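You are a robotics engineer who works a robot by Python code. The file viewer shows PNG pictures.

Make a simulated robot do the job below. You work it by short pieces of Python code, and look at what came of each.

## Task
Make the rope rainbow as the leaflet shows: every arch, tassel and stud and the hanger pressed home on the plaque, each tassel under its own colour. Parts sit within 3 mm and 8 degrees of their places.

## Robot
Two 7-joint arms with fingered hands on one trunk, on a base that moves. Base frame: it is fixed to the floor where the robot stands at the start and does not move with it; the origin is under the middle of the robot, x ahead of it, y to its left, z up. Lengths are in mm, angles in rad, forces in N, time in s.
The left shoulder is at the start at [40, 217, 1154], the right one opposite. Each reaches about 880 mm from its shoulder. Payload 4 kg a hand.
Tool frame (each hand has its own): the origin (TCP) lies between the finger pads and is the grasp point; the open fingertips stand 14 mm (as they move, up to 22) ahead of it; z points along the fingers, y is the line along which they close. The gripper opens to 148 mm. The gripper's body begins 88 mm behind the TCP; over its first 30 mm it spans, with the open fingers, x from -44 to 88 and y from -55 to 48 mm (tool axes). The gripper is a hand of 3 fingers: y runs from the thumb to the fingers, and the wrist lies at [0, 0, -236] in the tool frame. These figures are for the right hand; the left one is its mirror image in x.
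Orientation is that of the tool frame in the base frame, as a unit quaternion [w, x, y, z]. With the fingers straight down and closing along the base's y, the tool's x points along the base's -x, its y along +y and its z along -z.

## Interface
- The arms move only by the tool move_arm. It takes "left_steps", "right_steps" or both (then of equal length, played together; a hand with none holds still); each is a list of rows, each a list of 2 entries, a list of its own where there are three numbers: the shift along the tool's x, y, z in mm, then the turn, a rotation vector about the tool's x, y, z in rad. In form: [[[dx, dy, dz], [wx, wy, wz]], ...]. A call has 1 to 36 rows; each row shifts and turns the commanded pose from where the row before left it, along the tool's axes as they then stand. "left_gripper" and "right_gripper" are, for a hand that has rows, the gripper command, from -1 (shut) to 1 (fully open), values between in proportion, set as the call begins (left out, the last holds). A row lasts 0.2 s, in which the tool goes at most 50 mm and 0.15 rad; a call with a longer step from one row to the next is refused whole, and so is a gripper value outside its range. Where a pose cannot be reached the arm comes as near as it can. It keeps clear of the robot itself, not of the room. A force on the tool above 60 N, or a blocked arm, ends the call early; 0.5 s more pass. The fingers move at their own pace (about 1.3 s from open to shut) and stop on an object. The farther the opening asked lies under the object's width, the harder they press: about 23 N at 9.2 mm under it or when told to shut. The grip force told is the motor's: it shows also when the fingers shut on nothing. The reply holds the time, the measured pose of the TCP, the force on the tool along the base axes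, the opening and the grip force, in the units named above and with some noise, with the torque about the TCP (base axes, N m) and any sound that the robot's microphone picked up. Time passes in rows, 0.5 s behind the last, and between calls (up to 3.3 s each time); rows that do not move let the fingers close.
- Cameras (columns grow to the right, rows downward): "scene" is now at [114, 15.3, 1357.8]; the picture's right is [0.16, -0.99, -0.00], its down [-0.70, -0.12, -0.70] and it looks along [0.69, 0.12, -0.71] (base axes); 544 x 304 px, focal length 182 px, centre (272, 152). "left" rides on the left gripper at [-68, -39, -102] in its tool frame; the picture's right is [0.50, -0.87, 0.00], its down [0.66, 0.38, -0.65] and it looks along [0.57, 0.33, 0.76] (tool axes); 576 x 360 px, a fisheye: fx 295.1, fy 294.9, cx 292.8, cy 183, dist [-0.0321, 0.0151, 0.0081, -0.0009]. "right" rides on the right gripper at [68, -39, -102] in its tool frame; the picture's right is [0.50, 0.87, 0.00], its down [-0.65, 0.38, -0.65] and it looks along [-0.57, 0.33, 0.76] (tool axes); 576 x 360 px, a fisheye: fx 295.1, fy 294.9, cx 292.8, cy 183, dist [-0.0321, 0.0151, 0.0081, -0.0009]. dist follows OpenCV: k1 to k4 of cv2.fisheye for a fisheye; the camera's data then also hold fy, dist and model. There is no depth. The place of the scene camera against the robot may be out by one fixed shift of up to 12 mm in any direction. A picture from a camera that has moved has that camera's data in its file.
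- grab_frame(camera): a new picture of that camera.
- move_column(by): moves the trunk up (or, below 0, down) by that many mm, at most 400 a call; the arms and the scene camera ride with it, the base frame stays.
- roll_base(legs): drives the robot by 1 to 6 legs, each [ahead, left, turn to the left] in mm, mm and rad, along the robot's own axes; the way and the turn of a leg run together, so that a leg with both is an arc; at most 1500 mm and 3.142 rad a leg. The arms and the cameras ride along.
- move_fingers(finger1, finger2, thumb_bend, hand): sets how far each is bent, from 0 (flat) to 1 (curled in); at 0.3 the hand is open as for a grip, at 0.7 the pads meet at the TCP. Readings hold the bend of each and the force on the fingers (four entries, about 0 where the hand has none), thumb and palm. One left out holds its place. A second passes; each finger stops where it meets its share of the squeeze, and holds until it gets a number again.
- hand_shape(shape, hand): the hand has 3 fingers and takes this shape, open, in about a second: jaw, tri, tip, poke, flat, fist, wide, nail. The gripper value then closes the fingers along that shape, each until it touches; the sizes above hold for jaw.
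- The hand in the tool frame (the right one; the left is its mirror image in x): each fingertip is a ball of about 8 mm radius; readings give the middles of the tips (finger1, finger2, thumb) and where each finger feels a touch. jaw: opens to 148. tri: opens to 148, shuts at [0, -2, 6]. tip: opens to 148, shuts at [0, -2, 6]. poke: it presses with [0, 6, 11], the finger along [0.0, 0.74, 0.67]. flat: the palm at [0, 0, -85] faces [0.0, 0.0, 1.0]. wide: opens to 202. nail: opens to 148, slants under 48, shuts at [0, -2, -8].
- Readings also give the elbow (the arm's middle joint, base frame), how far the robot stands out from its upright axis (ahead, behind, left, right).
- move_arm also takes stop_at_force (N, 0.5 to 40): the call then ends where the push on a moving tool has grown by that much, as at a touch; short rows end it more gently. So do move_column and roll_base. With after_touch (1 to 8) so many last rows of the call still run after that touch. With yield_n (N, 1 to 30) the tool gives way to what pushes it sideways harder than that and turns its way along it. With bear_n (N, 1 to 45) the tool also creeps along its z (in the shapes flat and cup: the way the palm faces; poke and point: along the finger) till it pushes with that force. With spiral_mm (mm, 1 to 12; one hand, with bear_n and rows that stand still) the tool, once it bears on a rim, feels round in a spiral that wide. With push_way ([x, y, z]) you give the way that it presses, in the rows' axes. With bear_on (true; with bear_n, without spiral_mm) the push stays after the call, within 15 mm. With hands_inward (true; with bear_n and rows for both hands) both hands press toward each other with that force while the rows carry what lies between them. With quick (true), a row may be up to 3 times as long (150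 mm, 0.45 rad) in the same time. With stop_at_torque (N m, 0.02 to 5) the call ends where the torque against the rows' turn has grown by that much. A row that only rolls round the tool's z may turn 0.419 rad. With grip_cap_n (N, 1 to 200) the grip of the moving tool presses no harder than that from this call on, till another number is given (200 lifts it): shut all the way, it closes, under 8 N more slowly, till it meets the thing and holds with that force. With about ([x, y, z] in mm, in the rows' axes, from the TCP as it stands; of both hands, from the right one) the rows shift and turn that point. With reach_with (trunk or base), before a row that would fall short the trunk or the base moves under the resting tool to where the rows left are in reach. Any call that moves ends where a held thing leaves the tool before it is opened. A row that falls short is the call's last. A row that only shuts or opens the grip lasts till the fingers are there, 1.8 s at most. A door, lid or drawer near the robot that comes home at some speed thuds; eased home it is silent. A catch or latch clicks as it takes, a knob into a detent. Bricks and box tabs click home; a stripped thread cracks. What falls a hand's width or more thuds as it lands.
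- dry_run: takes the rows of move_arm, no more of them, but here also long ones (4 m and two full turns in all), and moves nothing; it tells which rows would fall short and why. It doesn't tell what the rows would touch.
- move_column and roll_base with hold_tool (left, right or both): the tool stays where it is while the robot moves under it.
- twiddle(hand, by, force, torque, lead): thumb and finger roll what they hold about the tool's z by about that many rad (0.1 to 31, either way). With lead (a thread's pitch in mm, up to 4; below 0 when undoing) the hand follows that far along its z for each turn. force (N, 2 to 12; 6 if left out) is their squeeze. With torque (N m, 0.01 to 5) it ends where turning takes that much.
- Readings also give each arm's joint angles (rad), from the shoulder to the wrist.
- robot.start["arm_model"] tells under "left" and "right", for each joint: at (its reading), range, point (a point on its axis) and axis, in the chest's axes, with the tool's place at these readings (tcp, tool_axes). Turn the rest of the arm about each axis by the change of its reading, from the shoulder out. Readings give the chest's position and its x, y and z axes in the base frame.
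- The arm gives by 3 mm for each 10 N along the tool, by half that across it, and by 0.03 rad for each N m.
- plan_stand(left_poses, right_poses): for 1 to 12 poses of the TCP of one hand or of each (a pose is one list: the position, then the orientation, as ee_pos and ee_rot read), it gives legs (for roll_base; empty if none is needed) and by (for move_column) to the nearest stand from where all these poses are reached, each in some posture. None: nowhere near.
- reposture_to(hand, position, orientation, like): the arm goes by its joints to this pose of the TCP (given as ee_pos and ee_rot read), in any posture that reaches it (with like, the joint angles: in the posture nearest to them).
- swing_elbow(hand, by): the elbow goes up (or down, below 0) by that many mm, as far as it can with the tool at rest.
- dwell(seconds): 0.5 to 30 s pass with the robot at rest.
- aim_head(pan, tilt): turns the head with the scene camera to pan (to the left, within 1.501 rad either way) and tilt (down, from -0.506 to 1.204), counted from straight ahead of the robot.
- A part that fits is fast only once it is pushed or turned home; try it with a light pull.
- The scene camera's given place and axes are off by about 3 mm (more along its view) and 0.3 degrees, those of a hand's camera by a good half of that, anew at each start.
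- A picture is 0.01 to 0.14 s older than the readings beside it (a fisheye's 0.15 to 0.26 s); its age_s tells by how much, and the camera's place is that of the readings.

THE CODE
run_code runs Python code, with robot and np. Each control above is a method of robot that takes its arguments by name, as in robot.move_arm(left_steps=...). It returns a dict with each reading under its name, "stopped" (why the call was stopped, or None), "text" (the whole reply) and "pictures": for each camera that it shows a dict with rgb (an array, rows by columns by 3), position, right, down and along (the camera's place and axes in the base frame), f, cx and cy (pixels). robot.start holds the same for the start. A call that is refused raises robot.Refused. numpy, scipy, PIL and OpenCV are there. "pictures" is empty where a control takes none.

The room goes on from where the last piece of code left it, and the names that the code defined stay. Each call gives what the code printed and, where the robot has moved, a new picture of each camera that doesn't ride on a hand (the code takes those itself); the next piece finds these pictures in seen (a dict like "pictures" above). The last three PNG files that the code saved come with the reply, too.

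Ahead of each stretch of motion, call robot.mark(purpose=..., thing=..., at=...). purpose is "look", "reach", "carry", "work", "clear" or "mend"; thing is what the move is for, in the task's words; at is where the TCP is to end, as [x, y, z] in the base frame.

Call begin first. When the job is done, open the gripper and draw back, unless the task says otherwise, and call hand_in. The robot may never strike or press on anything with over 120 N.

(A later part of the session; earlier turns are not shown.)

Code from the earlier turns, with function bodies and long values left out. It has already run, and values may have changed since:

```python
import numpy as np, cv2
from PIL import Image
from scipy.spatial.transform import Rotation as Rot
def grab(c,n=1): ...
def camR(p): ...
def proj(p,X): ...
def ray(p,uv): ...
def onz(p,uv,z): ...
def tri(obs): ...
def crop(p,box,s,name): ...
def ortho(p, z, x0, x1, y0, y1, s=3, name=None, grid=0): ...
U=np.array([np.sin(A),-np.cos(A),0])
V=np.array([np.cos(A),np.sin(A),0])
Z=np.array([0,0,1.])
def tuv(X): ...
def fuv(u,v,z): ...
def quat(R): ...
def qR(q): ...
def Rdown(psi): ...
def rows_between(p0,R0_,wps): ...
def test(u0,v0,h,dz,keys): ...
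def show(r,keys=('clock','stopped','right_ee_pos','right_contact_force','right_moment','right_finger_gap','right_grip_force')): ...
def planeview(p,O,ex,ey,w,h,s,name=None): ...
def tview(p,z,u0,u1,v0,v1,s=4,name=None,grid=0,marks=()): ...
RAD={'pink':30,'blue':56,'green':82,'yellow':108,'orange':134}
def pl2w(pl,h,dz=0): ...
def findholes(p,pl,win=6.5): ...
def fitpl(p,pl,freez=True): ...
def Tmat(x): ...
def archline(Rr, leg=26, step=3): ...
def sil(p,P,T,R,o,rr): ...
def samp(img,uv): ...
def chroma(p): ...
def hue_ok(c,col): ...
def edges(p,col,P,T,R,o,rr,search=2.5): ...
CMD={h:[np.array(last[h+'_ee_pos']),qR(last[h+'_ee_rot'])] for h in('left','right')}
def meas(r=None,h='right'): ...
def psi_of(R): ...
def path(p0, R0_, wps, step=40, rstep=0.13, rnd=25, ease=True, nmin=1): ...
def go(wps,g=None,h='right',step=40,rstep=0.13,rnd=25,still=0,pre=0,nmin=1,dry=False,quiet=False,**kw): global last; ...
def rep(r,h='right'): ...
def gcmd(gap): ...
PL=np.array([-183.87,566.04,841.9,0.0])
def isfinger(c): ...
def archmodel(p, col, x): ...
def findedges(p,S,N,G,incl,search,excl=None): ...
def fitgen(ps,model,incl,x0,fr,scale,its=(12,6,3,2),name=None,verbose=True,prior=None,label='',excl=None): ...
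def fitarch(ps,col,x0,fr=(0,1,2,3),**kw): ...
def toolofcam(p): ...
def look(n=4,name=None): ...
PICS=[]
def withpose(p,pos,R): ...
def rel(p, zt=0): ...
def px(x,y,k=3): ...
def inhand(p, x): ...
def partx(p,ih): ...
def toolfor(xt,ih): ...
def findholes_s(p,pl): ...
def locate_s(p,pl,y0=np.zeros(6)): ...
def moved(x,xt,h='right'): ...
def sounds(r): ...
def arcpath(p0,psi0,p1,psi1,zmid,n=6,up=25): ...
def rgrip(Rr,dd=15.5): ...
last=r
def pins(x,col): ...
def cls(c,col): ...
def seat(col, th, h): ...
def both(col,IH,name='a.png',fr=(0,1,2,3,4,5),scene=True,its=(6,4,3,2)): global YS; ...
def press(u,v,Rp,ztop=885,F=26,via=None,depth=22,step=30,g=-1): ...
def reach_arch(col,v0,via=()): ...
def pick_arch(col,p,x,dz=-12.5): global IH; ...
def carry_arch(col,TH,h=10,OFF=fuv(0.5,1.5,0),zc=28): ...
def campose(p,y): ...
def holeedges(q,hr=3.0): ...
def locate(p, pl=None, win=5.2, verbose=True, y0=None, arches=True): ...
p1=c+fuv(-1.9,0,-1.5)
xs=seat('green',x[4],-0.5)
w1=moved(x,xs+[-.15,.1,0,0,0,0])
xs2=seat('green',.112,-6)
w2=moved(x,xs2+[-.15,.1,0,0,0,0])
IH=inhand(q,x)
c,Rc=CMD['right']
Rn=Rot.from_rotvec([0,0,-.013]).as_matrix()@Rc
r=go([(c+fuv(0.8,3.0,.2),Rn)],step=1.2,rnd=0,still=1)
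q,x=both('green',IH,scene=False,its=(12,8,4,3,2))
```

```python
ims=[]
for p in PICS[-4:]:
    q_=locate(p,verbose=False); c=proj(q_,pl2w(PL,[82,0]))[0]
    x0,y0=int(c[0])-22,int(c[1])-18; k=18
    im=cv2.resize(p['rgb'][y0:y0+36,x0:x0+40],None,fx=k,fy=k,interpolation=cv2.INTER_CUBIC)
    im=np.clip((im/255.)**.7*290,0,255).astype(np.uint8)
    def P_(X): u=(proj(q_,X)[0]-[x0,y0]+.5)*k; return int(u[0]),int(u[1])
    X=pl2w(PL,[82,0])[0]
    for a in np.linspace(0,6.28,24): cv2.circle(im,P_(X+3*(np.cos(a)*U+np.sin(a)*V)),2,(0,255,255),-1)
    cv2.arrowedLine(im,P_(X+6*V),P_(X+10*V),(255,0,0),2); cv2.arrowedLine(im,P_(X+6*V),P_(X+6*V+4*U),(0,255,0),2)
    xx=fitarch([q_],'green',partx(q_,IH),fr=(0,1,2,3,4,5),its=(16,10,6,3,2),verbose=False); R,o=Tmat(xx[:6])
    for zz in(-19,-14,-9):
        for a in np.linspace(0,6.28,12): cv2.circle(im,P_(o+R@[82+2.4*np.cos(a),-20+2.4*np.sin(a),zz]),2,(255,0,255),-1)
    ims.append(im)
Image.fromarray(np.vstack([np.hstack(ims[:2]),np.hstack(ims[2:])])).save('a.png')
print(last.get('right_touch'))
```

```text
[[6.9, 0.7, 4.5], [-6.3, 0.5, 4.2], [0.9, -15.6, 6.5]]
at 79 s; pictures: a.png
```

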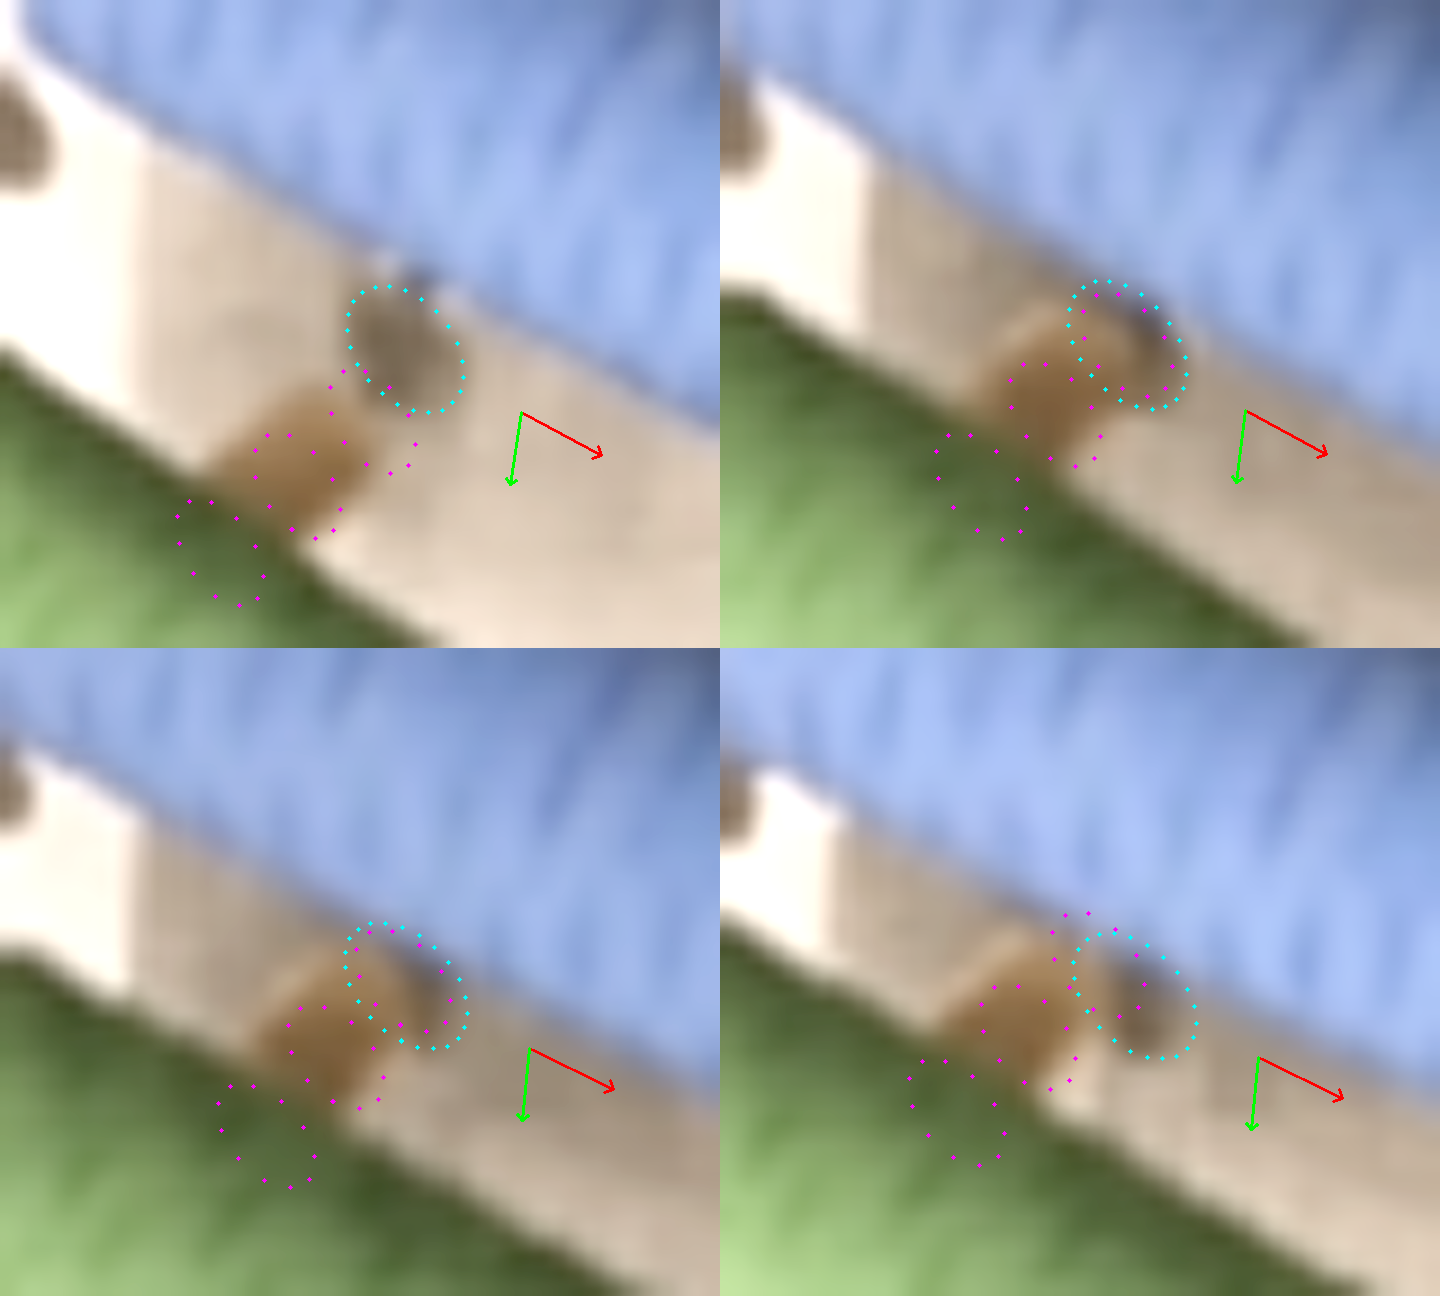

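```python
def pinzoom(p,col,xx=None,k=20,side=1):
    q_=locate(p,verbose=False); X=pl2w(PL,[side*RAD[col],0])[0]; c=proj(q_,X)[0]
    x0,y0=max(int(c[0])-22,0),max(int(c[1])-16,0)
    im=cv2.resize(p['rgb'][y0:y0+34,x0:x0+40],None,fx=k,fy=k,interpolation=cv2.INTER_CUBIC)
    im=np.clip((im/255.)**.7*290,0,255).astype(np.uint8)
    def P_(X): u=(proj(q_,X)[0]-[x0,y0]+.5)*k; return int(u[0]),int(u[1])
    for a in np.linspace(0,6.28,24): cv2.circle(im,P_(X+3*(np.cos(a)*U+np.sin(a)*V)),2,(0,255,255),-1)
    cv2.arrowedLine(im,P_(X+6*V),P_(X+10*V),(255,0,0),2); cv2.arrowedLine(im,P_(X+6*V),P_(X+6*V+4*U),(0,255,0),2)
    if xx is not None:
        R,o=Tmat(xx[:6])
        for zz in(-16.6,-12,-8):
            for a in np.linspace(0,6.28,12): cv2.circle(im,P_(o+R@[side*RAD[col]+2.4*np.cos(a),-20+2.4*np.sin(a),zz]),2,(255,0,255),-1)
    Image.fromarray(im).save('z.png')
IH=inhand(q,x)
c,Rc=CMD['right']
Rn=Rot.from_rotvec([0,0,.024]).as_matrix()@Rc
r=go([(c+fuv(-3.0,0.9,0),Rn)],step=1.2,rnd=0,still=1)
q,x=both('green',IH,scene=False,its=(12,8,4,3,2)); pinzoom(PICS[-1],'green',x)
```

```text
t=79.6 stop=None uvz=[-184.6  669.3  874.6] cmd=[-187.4  672.8  874.8] psi=0.45 zax=[ 0.018 -0.034 -0.999] F=[-1.4 -2.3 -0.9] M=[-0.02 -0.02 -0.01] gap=17.5 grip=22.0 ff=[14.5, 14.0, 0.1, 0.1, 29.7, 0.1] tips=[[7.7, 4.8, 2.8], [-7.2, 6.0, 3.0], [-0.2, -20.3, 5.6]] ["right joints allow a turn about the tool's z of: [5.585, -1.047]"]
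cam-tool [-184.1  671.2  875.1] -meas [0.5 1.9 0.5] -cmd [ 3.2 -1.6  0.3] rot-cmd [-0.0055 -0.0034 -0.0035]
locate holes 12 arch pts [133, 108] shift [-2.56  2.28 -0.81] rot [ 0.0024 -0.0007 -0.0008] sd [0.18 0.12 0.1 ] med px 0.08
expected [-184.623  584.916  858.992    0.013    0.07    -0.022]
green [-184.5586, 584.8684, 858.6943, 0.0158, 0.0742, -0.0106, 8.85, 30.4] n [123] med 0.1 sd [0.188, 0.11, 0.335, 0.003, 0.003, 0.004]
pin tips minus holes L,R: [[-0.18, -0.93, -4.5], [-0.21, 1.53, -2.77]]
at 80 s; pictures: scene, a.png, z.png
```

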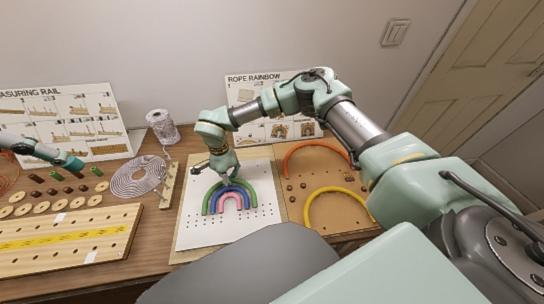

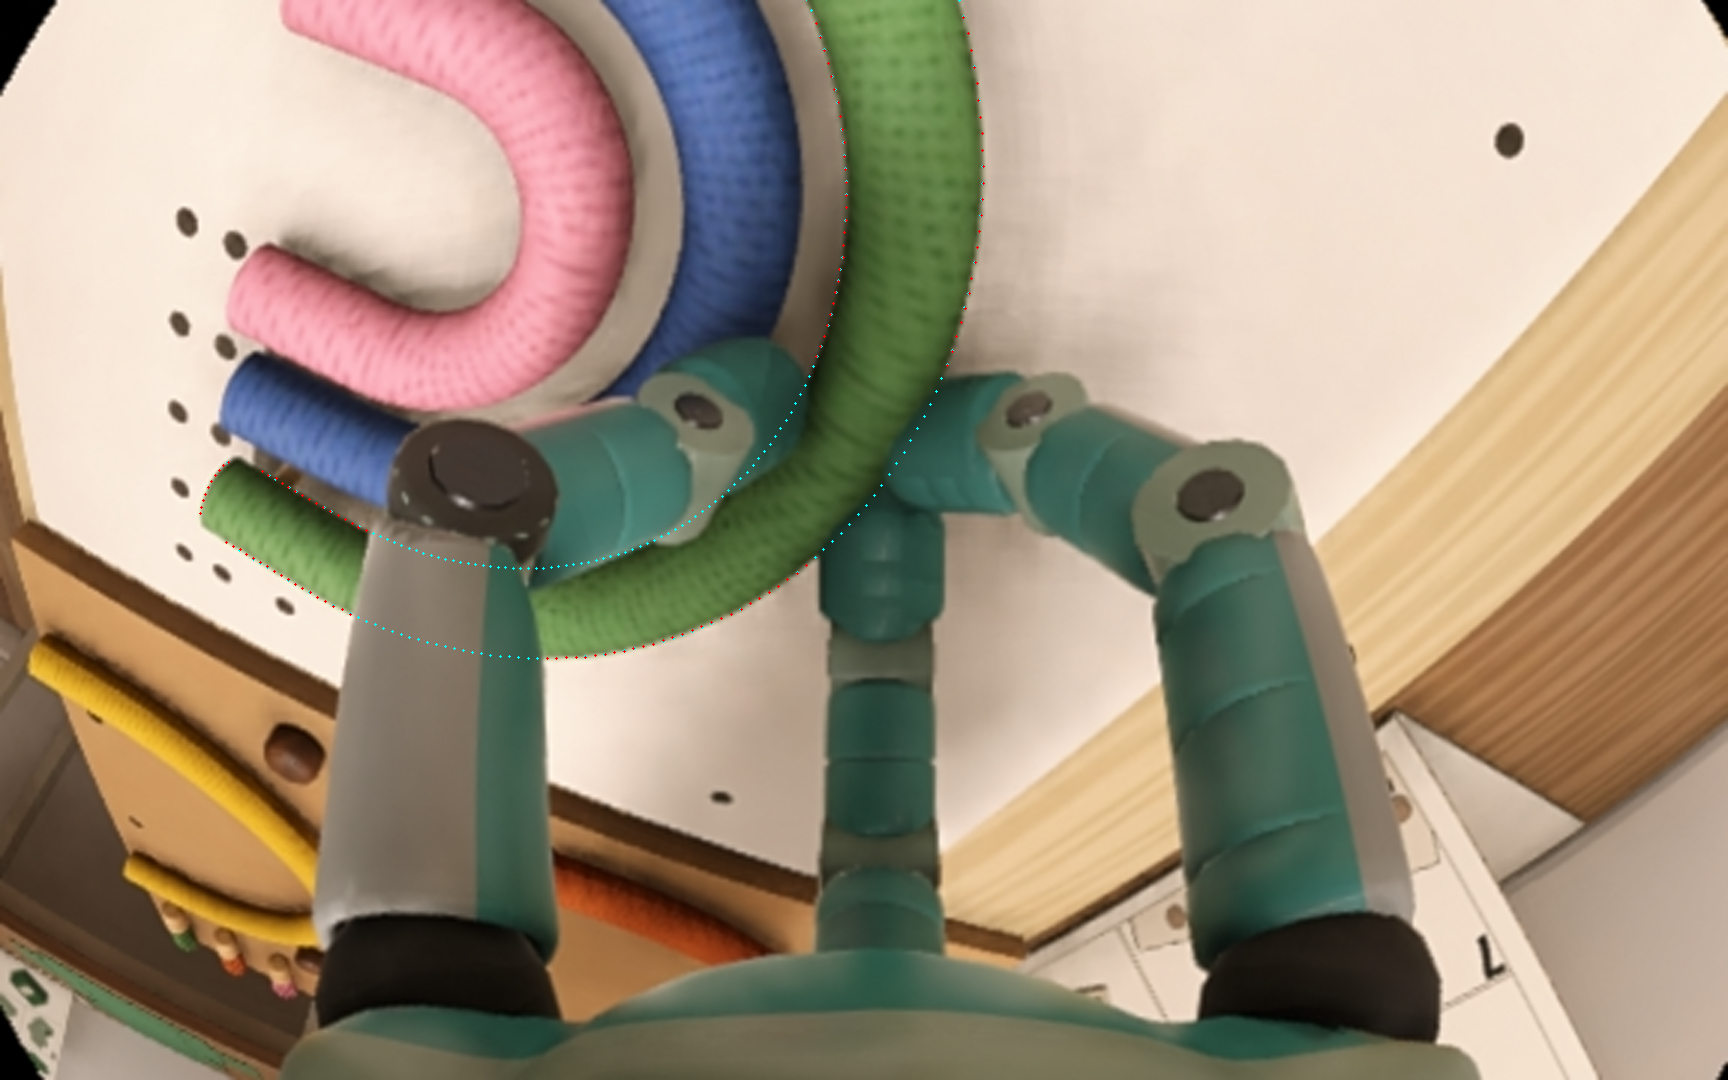

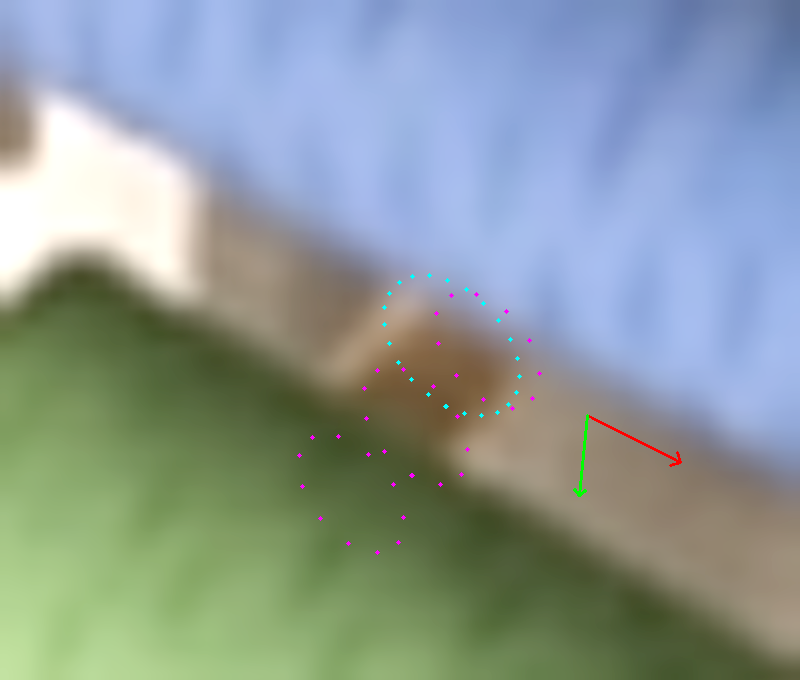

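```python
robot.mark(purpose='work',thing='green arch',at=list(fuv(PL[0]+82,PL[1],879)))
c,Rc=CMD['right']
r=go([(c+fuv(0,0,.7),Rc)],g=gcmd(32),still=1,quiet=True); rep(r)
r=go([(c+fuv(0,1,14),Rc),(fuv(PL[0]+20,645,893),Rdown(0))],step=16,rnd=8,still=0)
p=look(6,name='b.png'); q=locate(p)
x=fitarch([q],'green',[PL[0],PL[1]+20,852,0],fr=(0,1,2,3,4,5),its=(8,5,3,2)); pins(x,'green')
x=fitarch([q],'green',[PL[0],PL[1]+20,852,0],fr=(2,4,5,7),its=(8,5,3,2)); pins(x,'green')
```

```text
t=81.0 stop=None uvz=[-186.5  672.7  876. ] cmd=[-187.4  672.8  875.5] psi=0.61 zax=[ 0.017 -0.033 -0.999] F=[0.7 0.8 1.5] M=[-0.02  0.04  0.02] gap=36.3 grip=0.1 ff=[0.1, 0.0, 0.1, 0.0, 1.8, 0.1] tips=[[20.1, 12.2, 5.8], [-20.1, 12.0, 5.9], [-0.4, -25.3, 5.0]] ["right joints allow a turn about the tool's z of: [5.585, -1.047]"]
t=82.6 stop=None uvz=[-161.6  644.5  893.1] cmd=[-163.9  645.   893. ] psi=0.06 zax=[ 0.002 -0.003 -1.   ] F=[ 0.3 -0.6  0. ] M=[-0.02 -0.02 -0.01] gap=31.2 grip=0.1 ff=[0.1, 0.0, 0.0, 0.0, 0.0, 0.0] tips=[[20.1, 12.2, 5.8], [-20.1, 12.0, 5.9], [0.5, -24.2, 5.7]] ["right joints allow a turn about the tool's z of: [5.411, -1.222]"]
cam-tool [-160.7  646.4  893.1] -meas [ 0.9  1.9 -0. ] -cmd [3.1 1.4 0.1] rot-cmd [-0.0024 -0.0056 -0.0012]
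locate holes 12 arch pts [117, 124] shift [-2.96  0.71 -0.25] rot [0.0031 0.0014 0.0028] sd [0.2  0.16 0.11] med px 0.09
green [-184.1499, 585.0666, 851.797, 0.0115, 0.007, 0.0068, 8.85, 30.4] n [135] med 0.09 sd [0.243, 0.191, 0.458, 0.004, 0.006, 0.007]
pin tips minus holes L,R: [[-0.18, -1.78, -8.68], [-0.19, 0.1, -9.8]]
green [-183.87, 586.04, 850.6864, 0.0, -0.0069, -0.0044, 8.85, 30.5151] n [136] med 0.22 sd [0.365, 0.004, 0.003, 0.172]
pin tips minus holes L,R: [[0.08, -0.13, -10.44], [0.08, -0.13, -9.71]]
at 83 s; pictures: scene, b.png
```

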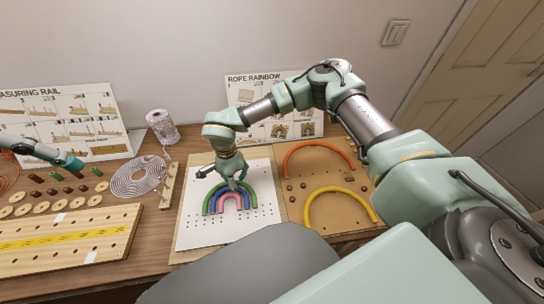

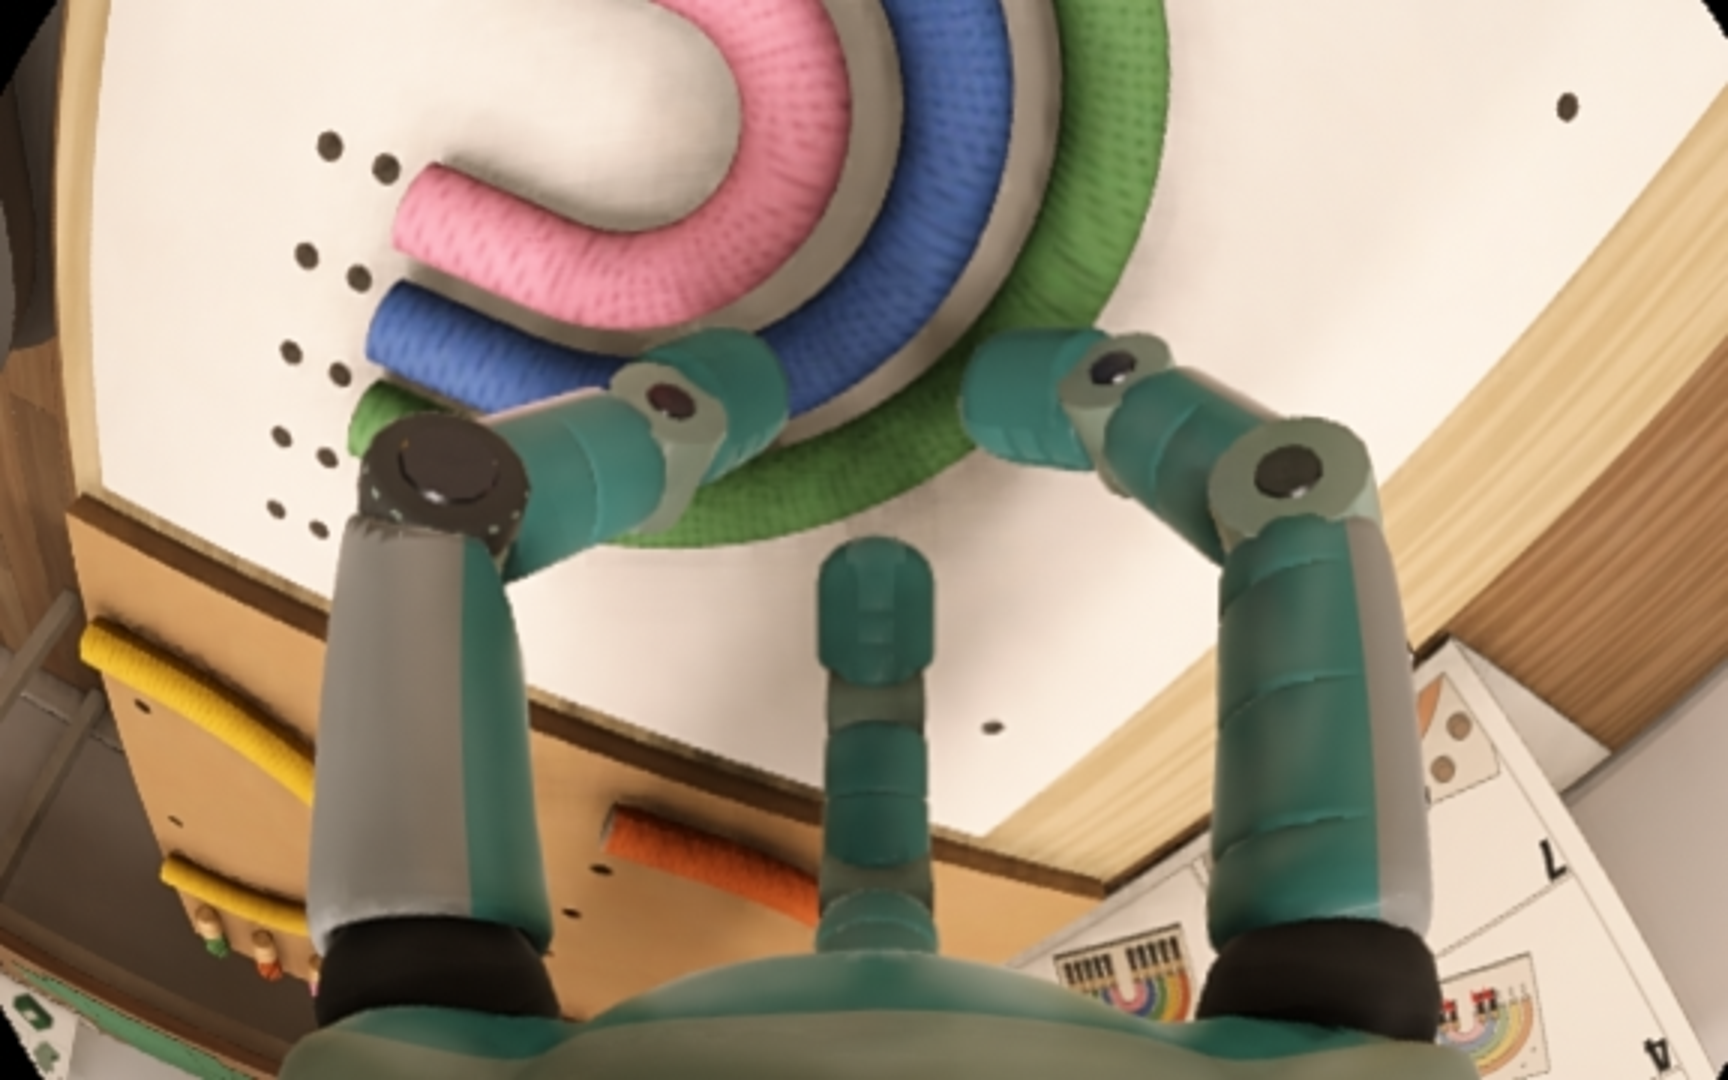

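```python
r=press(PL[0]+82-1.5,PL[1]+1,Rdown(0))
p=look(6,name='b.png'); q=locate(p); print(tuv(toolofcam(q)[0]))
x=fitarch([q],'green',[PL[0],PL[1]+20,852,0],fr=(2,4,5,7),its=(8,5,3,2)); pins(x,'green')
x=fitarch([q],'green',[PL[0],PL[1]+20,852,0],fr=(0,1,2,3,6),its=(8,5,3,2)); pins(x,'green')
```

```text
press at [-103.9  567.1  879.5] F [ 0.1 -0.   3.4] stopped [] ['heard: snap'] t 86.0
cam-tool [-103.1  567.5  878.4] -meas [ 0.8  0.3 -1.1] -cmd [ 0.8  0.3 -1.1] rot-cmd [ 0.0015 -0.0001 -0.0001]
locate holes 10 arch pts [115, 165] shift [-2.09  1.54 -0.03] rot [ 0.0039 -0.0025  0.0023] sd [0.21 0.22 0.19] med px 0.17
[-105.0476868   569.54054937  878.72202344]
green [-183.87, 586.04, 850.8085, 0.0, 0.0002, -0.0013, 8.85, 29.8038] n [153] med 0.19 sd [0.192, 0.003, 0.001, 0.169]
pin tips minus holes L,R: [[0.02, 0.0, -10.2], [0.02, 0.0, -9.99]]
green [-183.5311, 585.7799, 850.5807, 0.0124, 0.0, 0.0, 9.2545, 30.4] n [153] med 0.15 sd [0.113, 0.228, 0.19, 0.003, 0.038]
pin tips minus holes L,R: [[0.59, -1.27, -10.32], [0.58, 0.75, -10.32]]
at 86 s; pictures: scene, b.png
```

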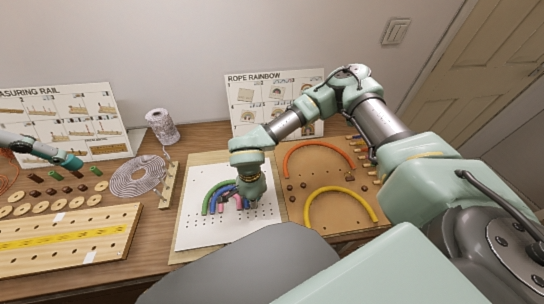

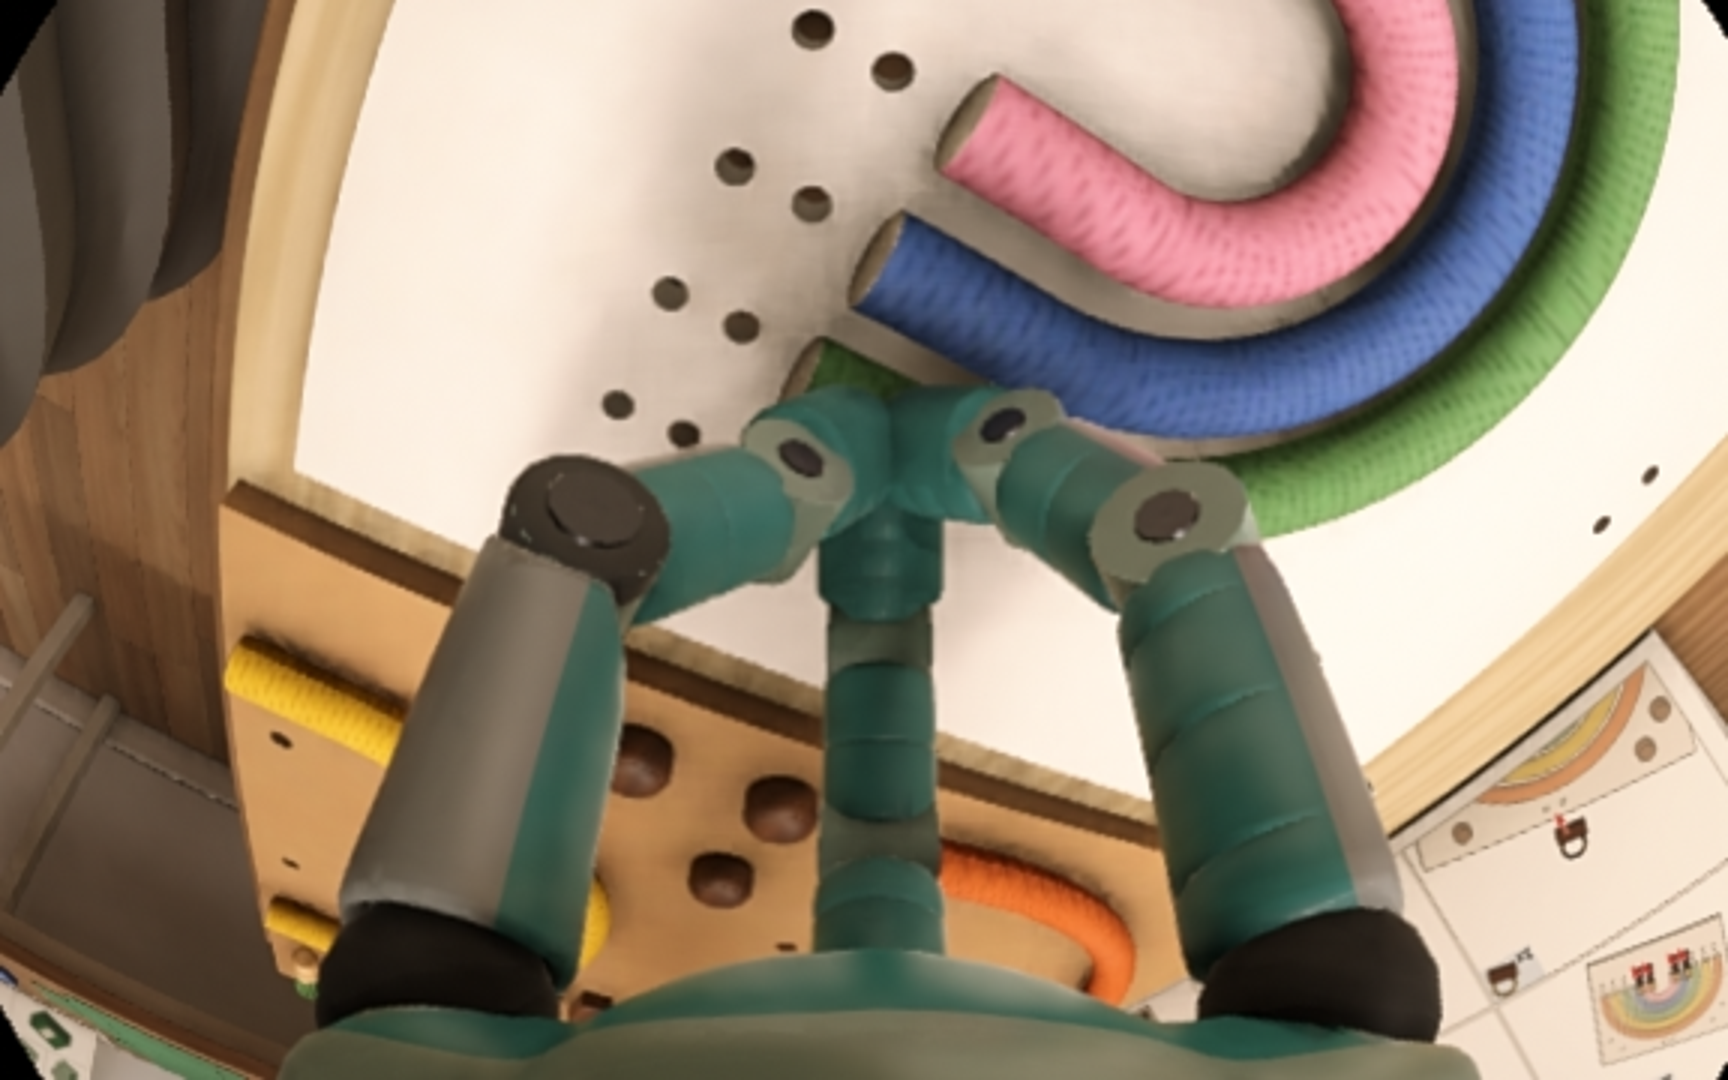

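```python
SEATED=['pink','blue','green']; RR,LEG=9.0,30.0
p,xy=reach_arch('yellow',479.2)
xy=fitarch([p],'yellow',[164.3,479.2,847,0],fr=(0,1,2,3))
xy=fitarch([p],'yellow',[164.3,479.2,847,0],fr=(0,1,2))
```

```text
8 every row is in reach
right fingertips at the last pose, as now bent (base frame): [[615.0, 30.0, 882.0], [618.0, 19.0, 883.0], [608.0, 22.0, 883.0]]
t=88.8 stop=None uvz=[163.7 588.4 884.9] cmd=[162.3 591.6 890. ] psi=0.22 zax=[-0.002 -0.007 -1.   ] F=[-1.   0.3  0.5] M=[-0.01  0.01  0.01] gap=37.3 grip=0.1 ff=[0.0, 0.1, 0.0, 0.0, 0.1, 0.0] tips=[[22.5, 14.0, 6.2], [-24.9, 13.1, 6.4], [0.1, -26.8, 5.7]] ["right joints allow a turn about the tool's z of: [5.411, -0.873]"]
cam-tool [165.2 589.3 885.3] -meas [1.5 0.9 0.4] -cmd [ 2.9 -2.2 -4.7] rot-cmd [-0.0067 -0.0007 -0.003 ]
yellow [163.4809, 478.3771, 846.5922, 0.0, 0.0, 0.0, 9.0, 30.0] n [141] med 0.17 sd [0.149, 0.07, 0.157]
yellow [163.1187, 478.2535, 847.0, 0.0, 0.0, 0.0, 9.0, 30.0] n [140] med 0.22 sd [0.101, 0.054]
yellow [163.5459, 478.4076, 846.511, -0.0011, 0.0, 0.0, 9.0, 30.0] n [142] med 0.18 sd [0.195, 0.098, 0.217, 0.003]
yellow [163.4809, 478.3771, 846.5922, 0.0, 0.0, 0.0, 9.0, 30.0] n [141] med 0.17 sd [0.149, 0.07, 0.157]
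at 89 s; pictures: scene, a.png
```

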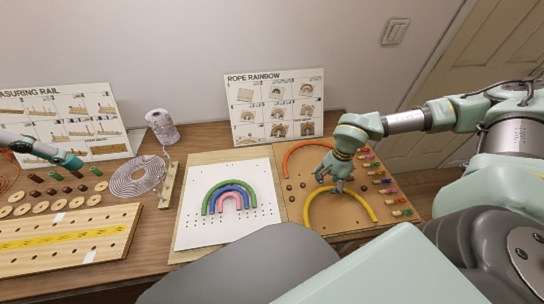

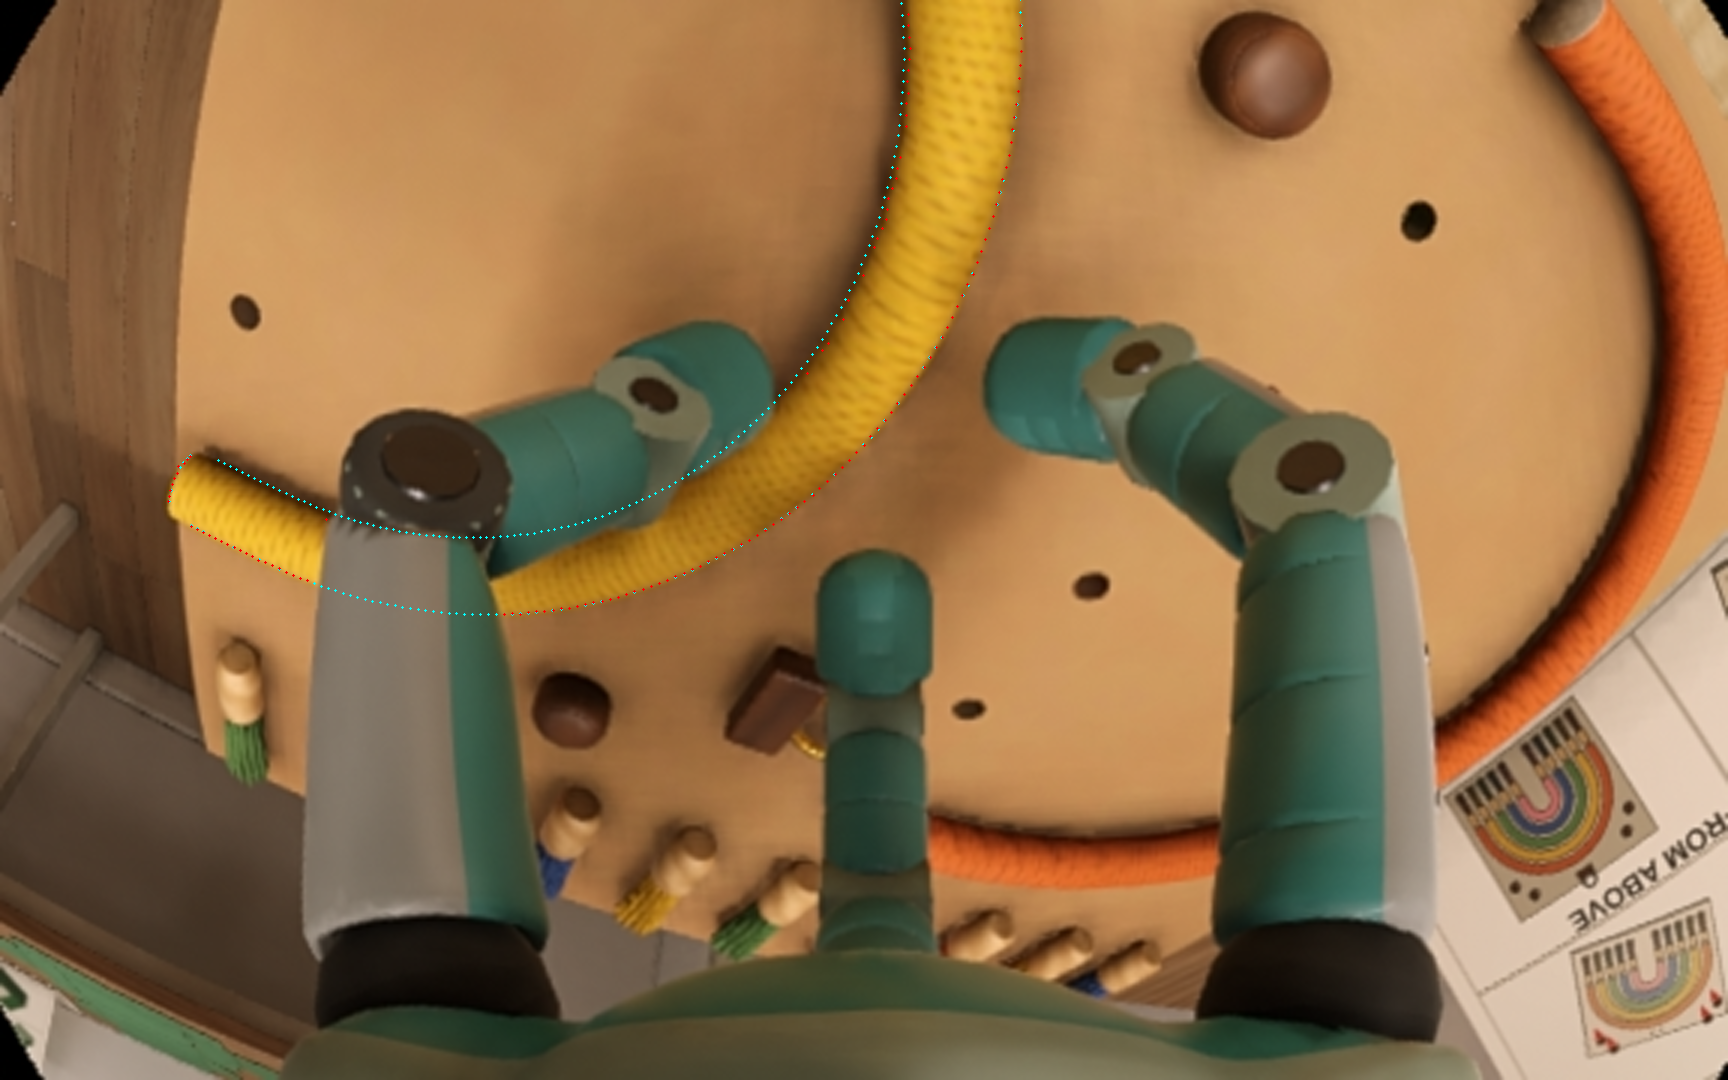

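```python
def pick_arch(col,p,x,dz=-12.0,up=46):
    global IH
    rel0=x[:3]-tuv(toolofcam(p)[0]); want=np.array([1.5,-rgrip(RAD[col])[0]-0.8,dz]); dl=fuv(*(rel0-want)); print('delta',tuv(dl).round(1))
    c,Rc=CMD['right']
    r=go([(c+dl*[1,1,.45],Rc),(c+dl,Rc)],step=14,rnd=5)
    r=go([CMD['right']],g=-1,grip_cap_n=23)
    print(r.get('right_touch'))
    p=look(4); xb=fitarch([rel(p)],col,[*want,0],fr=(0,1,2))
    robot.mark(purpose='carry',thing=col+' arch',at=list(fuv(PL[0],PL[1]+24+RAD[col],875)))
    c,Rc=CMD['right']
    r=go([(c+Z*13,Rc),(c+Z*up,Rc)],step=11,rnd=0,still=1,pre=3)
    p=look(6,name='b.png'); best=None
    for th in (0,.1,.2,.3):
        x0=xb.copy(); x0[4]=th; x0[2]-=RAD[col]*np.sin(th); x0[1]+=RAD[col]*(1-np.cos(th))
        S,N,G=archmodel(rel(p),col,x0); n=len(findedges(rel(p),S,N,G,lambda c:cls(c,col),6)[0])
        if best is None or n>best[0]: best=(n,x0)
    xb2=fitarch([rel(p)],col,best[1],fr=(0,1,2,3,4,5),name='a.png',its=(16,10,6,3,2)); print(r.get('right_touch'))
    IH=inhand(rel(p),xb2); return xb2
xy2=pick_arch('yellow',p,xy)
```

```text
delta [ -3.2   2.2 -26.7]
t=90.0 stop=None uvz=[160.8 591.  862.2] cmd=[159.1 593.8 863.3] psi=0.06 zax=[-0.002 -0.007 -1.   ] F=[-0.6 -0.6 -0.5] M=[-0.03  0.06  0.01] gap=37.3 grip=0.0 ff=[0.0, 0.0, 0.0, 0.1, 0.0, 0.0] tips=[[22.5, 14.0, 6.2], [-24.9, 13.1, 6.4], [0.1, -26.8, 5.7]] ["right joints allow a turn about the tool's z of: [5.411, -0.873]"]
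t=91.7 stop=None uvz=[160.8 592.  861.7] cmd=[159.1 593.8 863.3] psi=0.06 zax=[-0.002 -0.007 -1.   ] F=[ 0.7 -0.1  0.2] M=[0.   0.   0.05] gap=17.9 grip=23.0 ff=[16.3, 17.1, 0.1, 0.0, 24.2, 0.0] tips=[[6.3, 8.0, 3.1], [-5.8, 8.6, 2.3], [0.2, -18.0, 5.5]] ["right joints allow a turn about the tool's z of: [5.411, -0.873]"]
[[5.0, 4.0, 9.7], [-4.7, 4.4, 8.4], [1.2, -13.6, 6.6]]
cam-tool [161.4 592.3 860.6] -meas [ 0.6  0.3 -1.1] -cmd [ 2.3 -1.5 -2.7] rot-cmd [-0.0064  0.0019 -0.0016]
yellow [3.5254, -111.6092, -13.7279, 0.0, 0.0, 0.0, 9.0, 30.0] n [123] med 0.15 sd [0.143, 0.083, 0.135]
t=93.9 stop=None uvz=[160.7 591.1 906.2] cmd=[159.1 593.8 909.3] psi=0.06 zax=[-0.002 -0.007 -1.   ] F=[-0.8 -0.2 -0.5] M=[0.08 0.01 0.01] gap=17.7 grip=23.0 ff=[17.4, 18.8, 0.0, 0.0, 28.1, 0.1] tips=[[6.6, 6.7, 3.8], [-5.8, 8.6, 2.3], [0.6, -18.0, 6.5]] ["right joints allow a turn about the tool's z of: [5.411, -0.698]"]
cam-tool [161.6 592.3 907.3] -meas [0.9 1.2 1.1] -cmd [ 2.5 -1.5 -2. ] rot-cmd [-0.0068  0.0005 -0.0002]
yellow [4.2516, -111.2713, -16.0039, -0.0184, -0.0055, -0.0082, 9.0, 30.0] n [124] med 0.15 sd [0.424, 0.267, 0.583, 0.005, 0.005, 0.006]
[[6.3, 3.3, 9.2], [-5.4, 3.0, 8.4], [0.8, -14.3, 6.9]]
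at 94 s; pictures: scene, b.png, a.png
```

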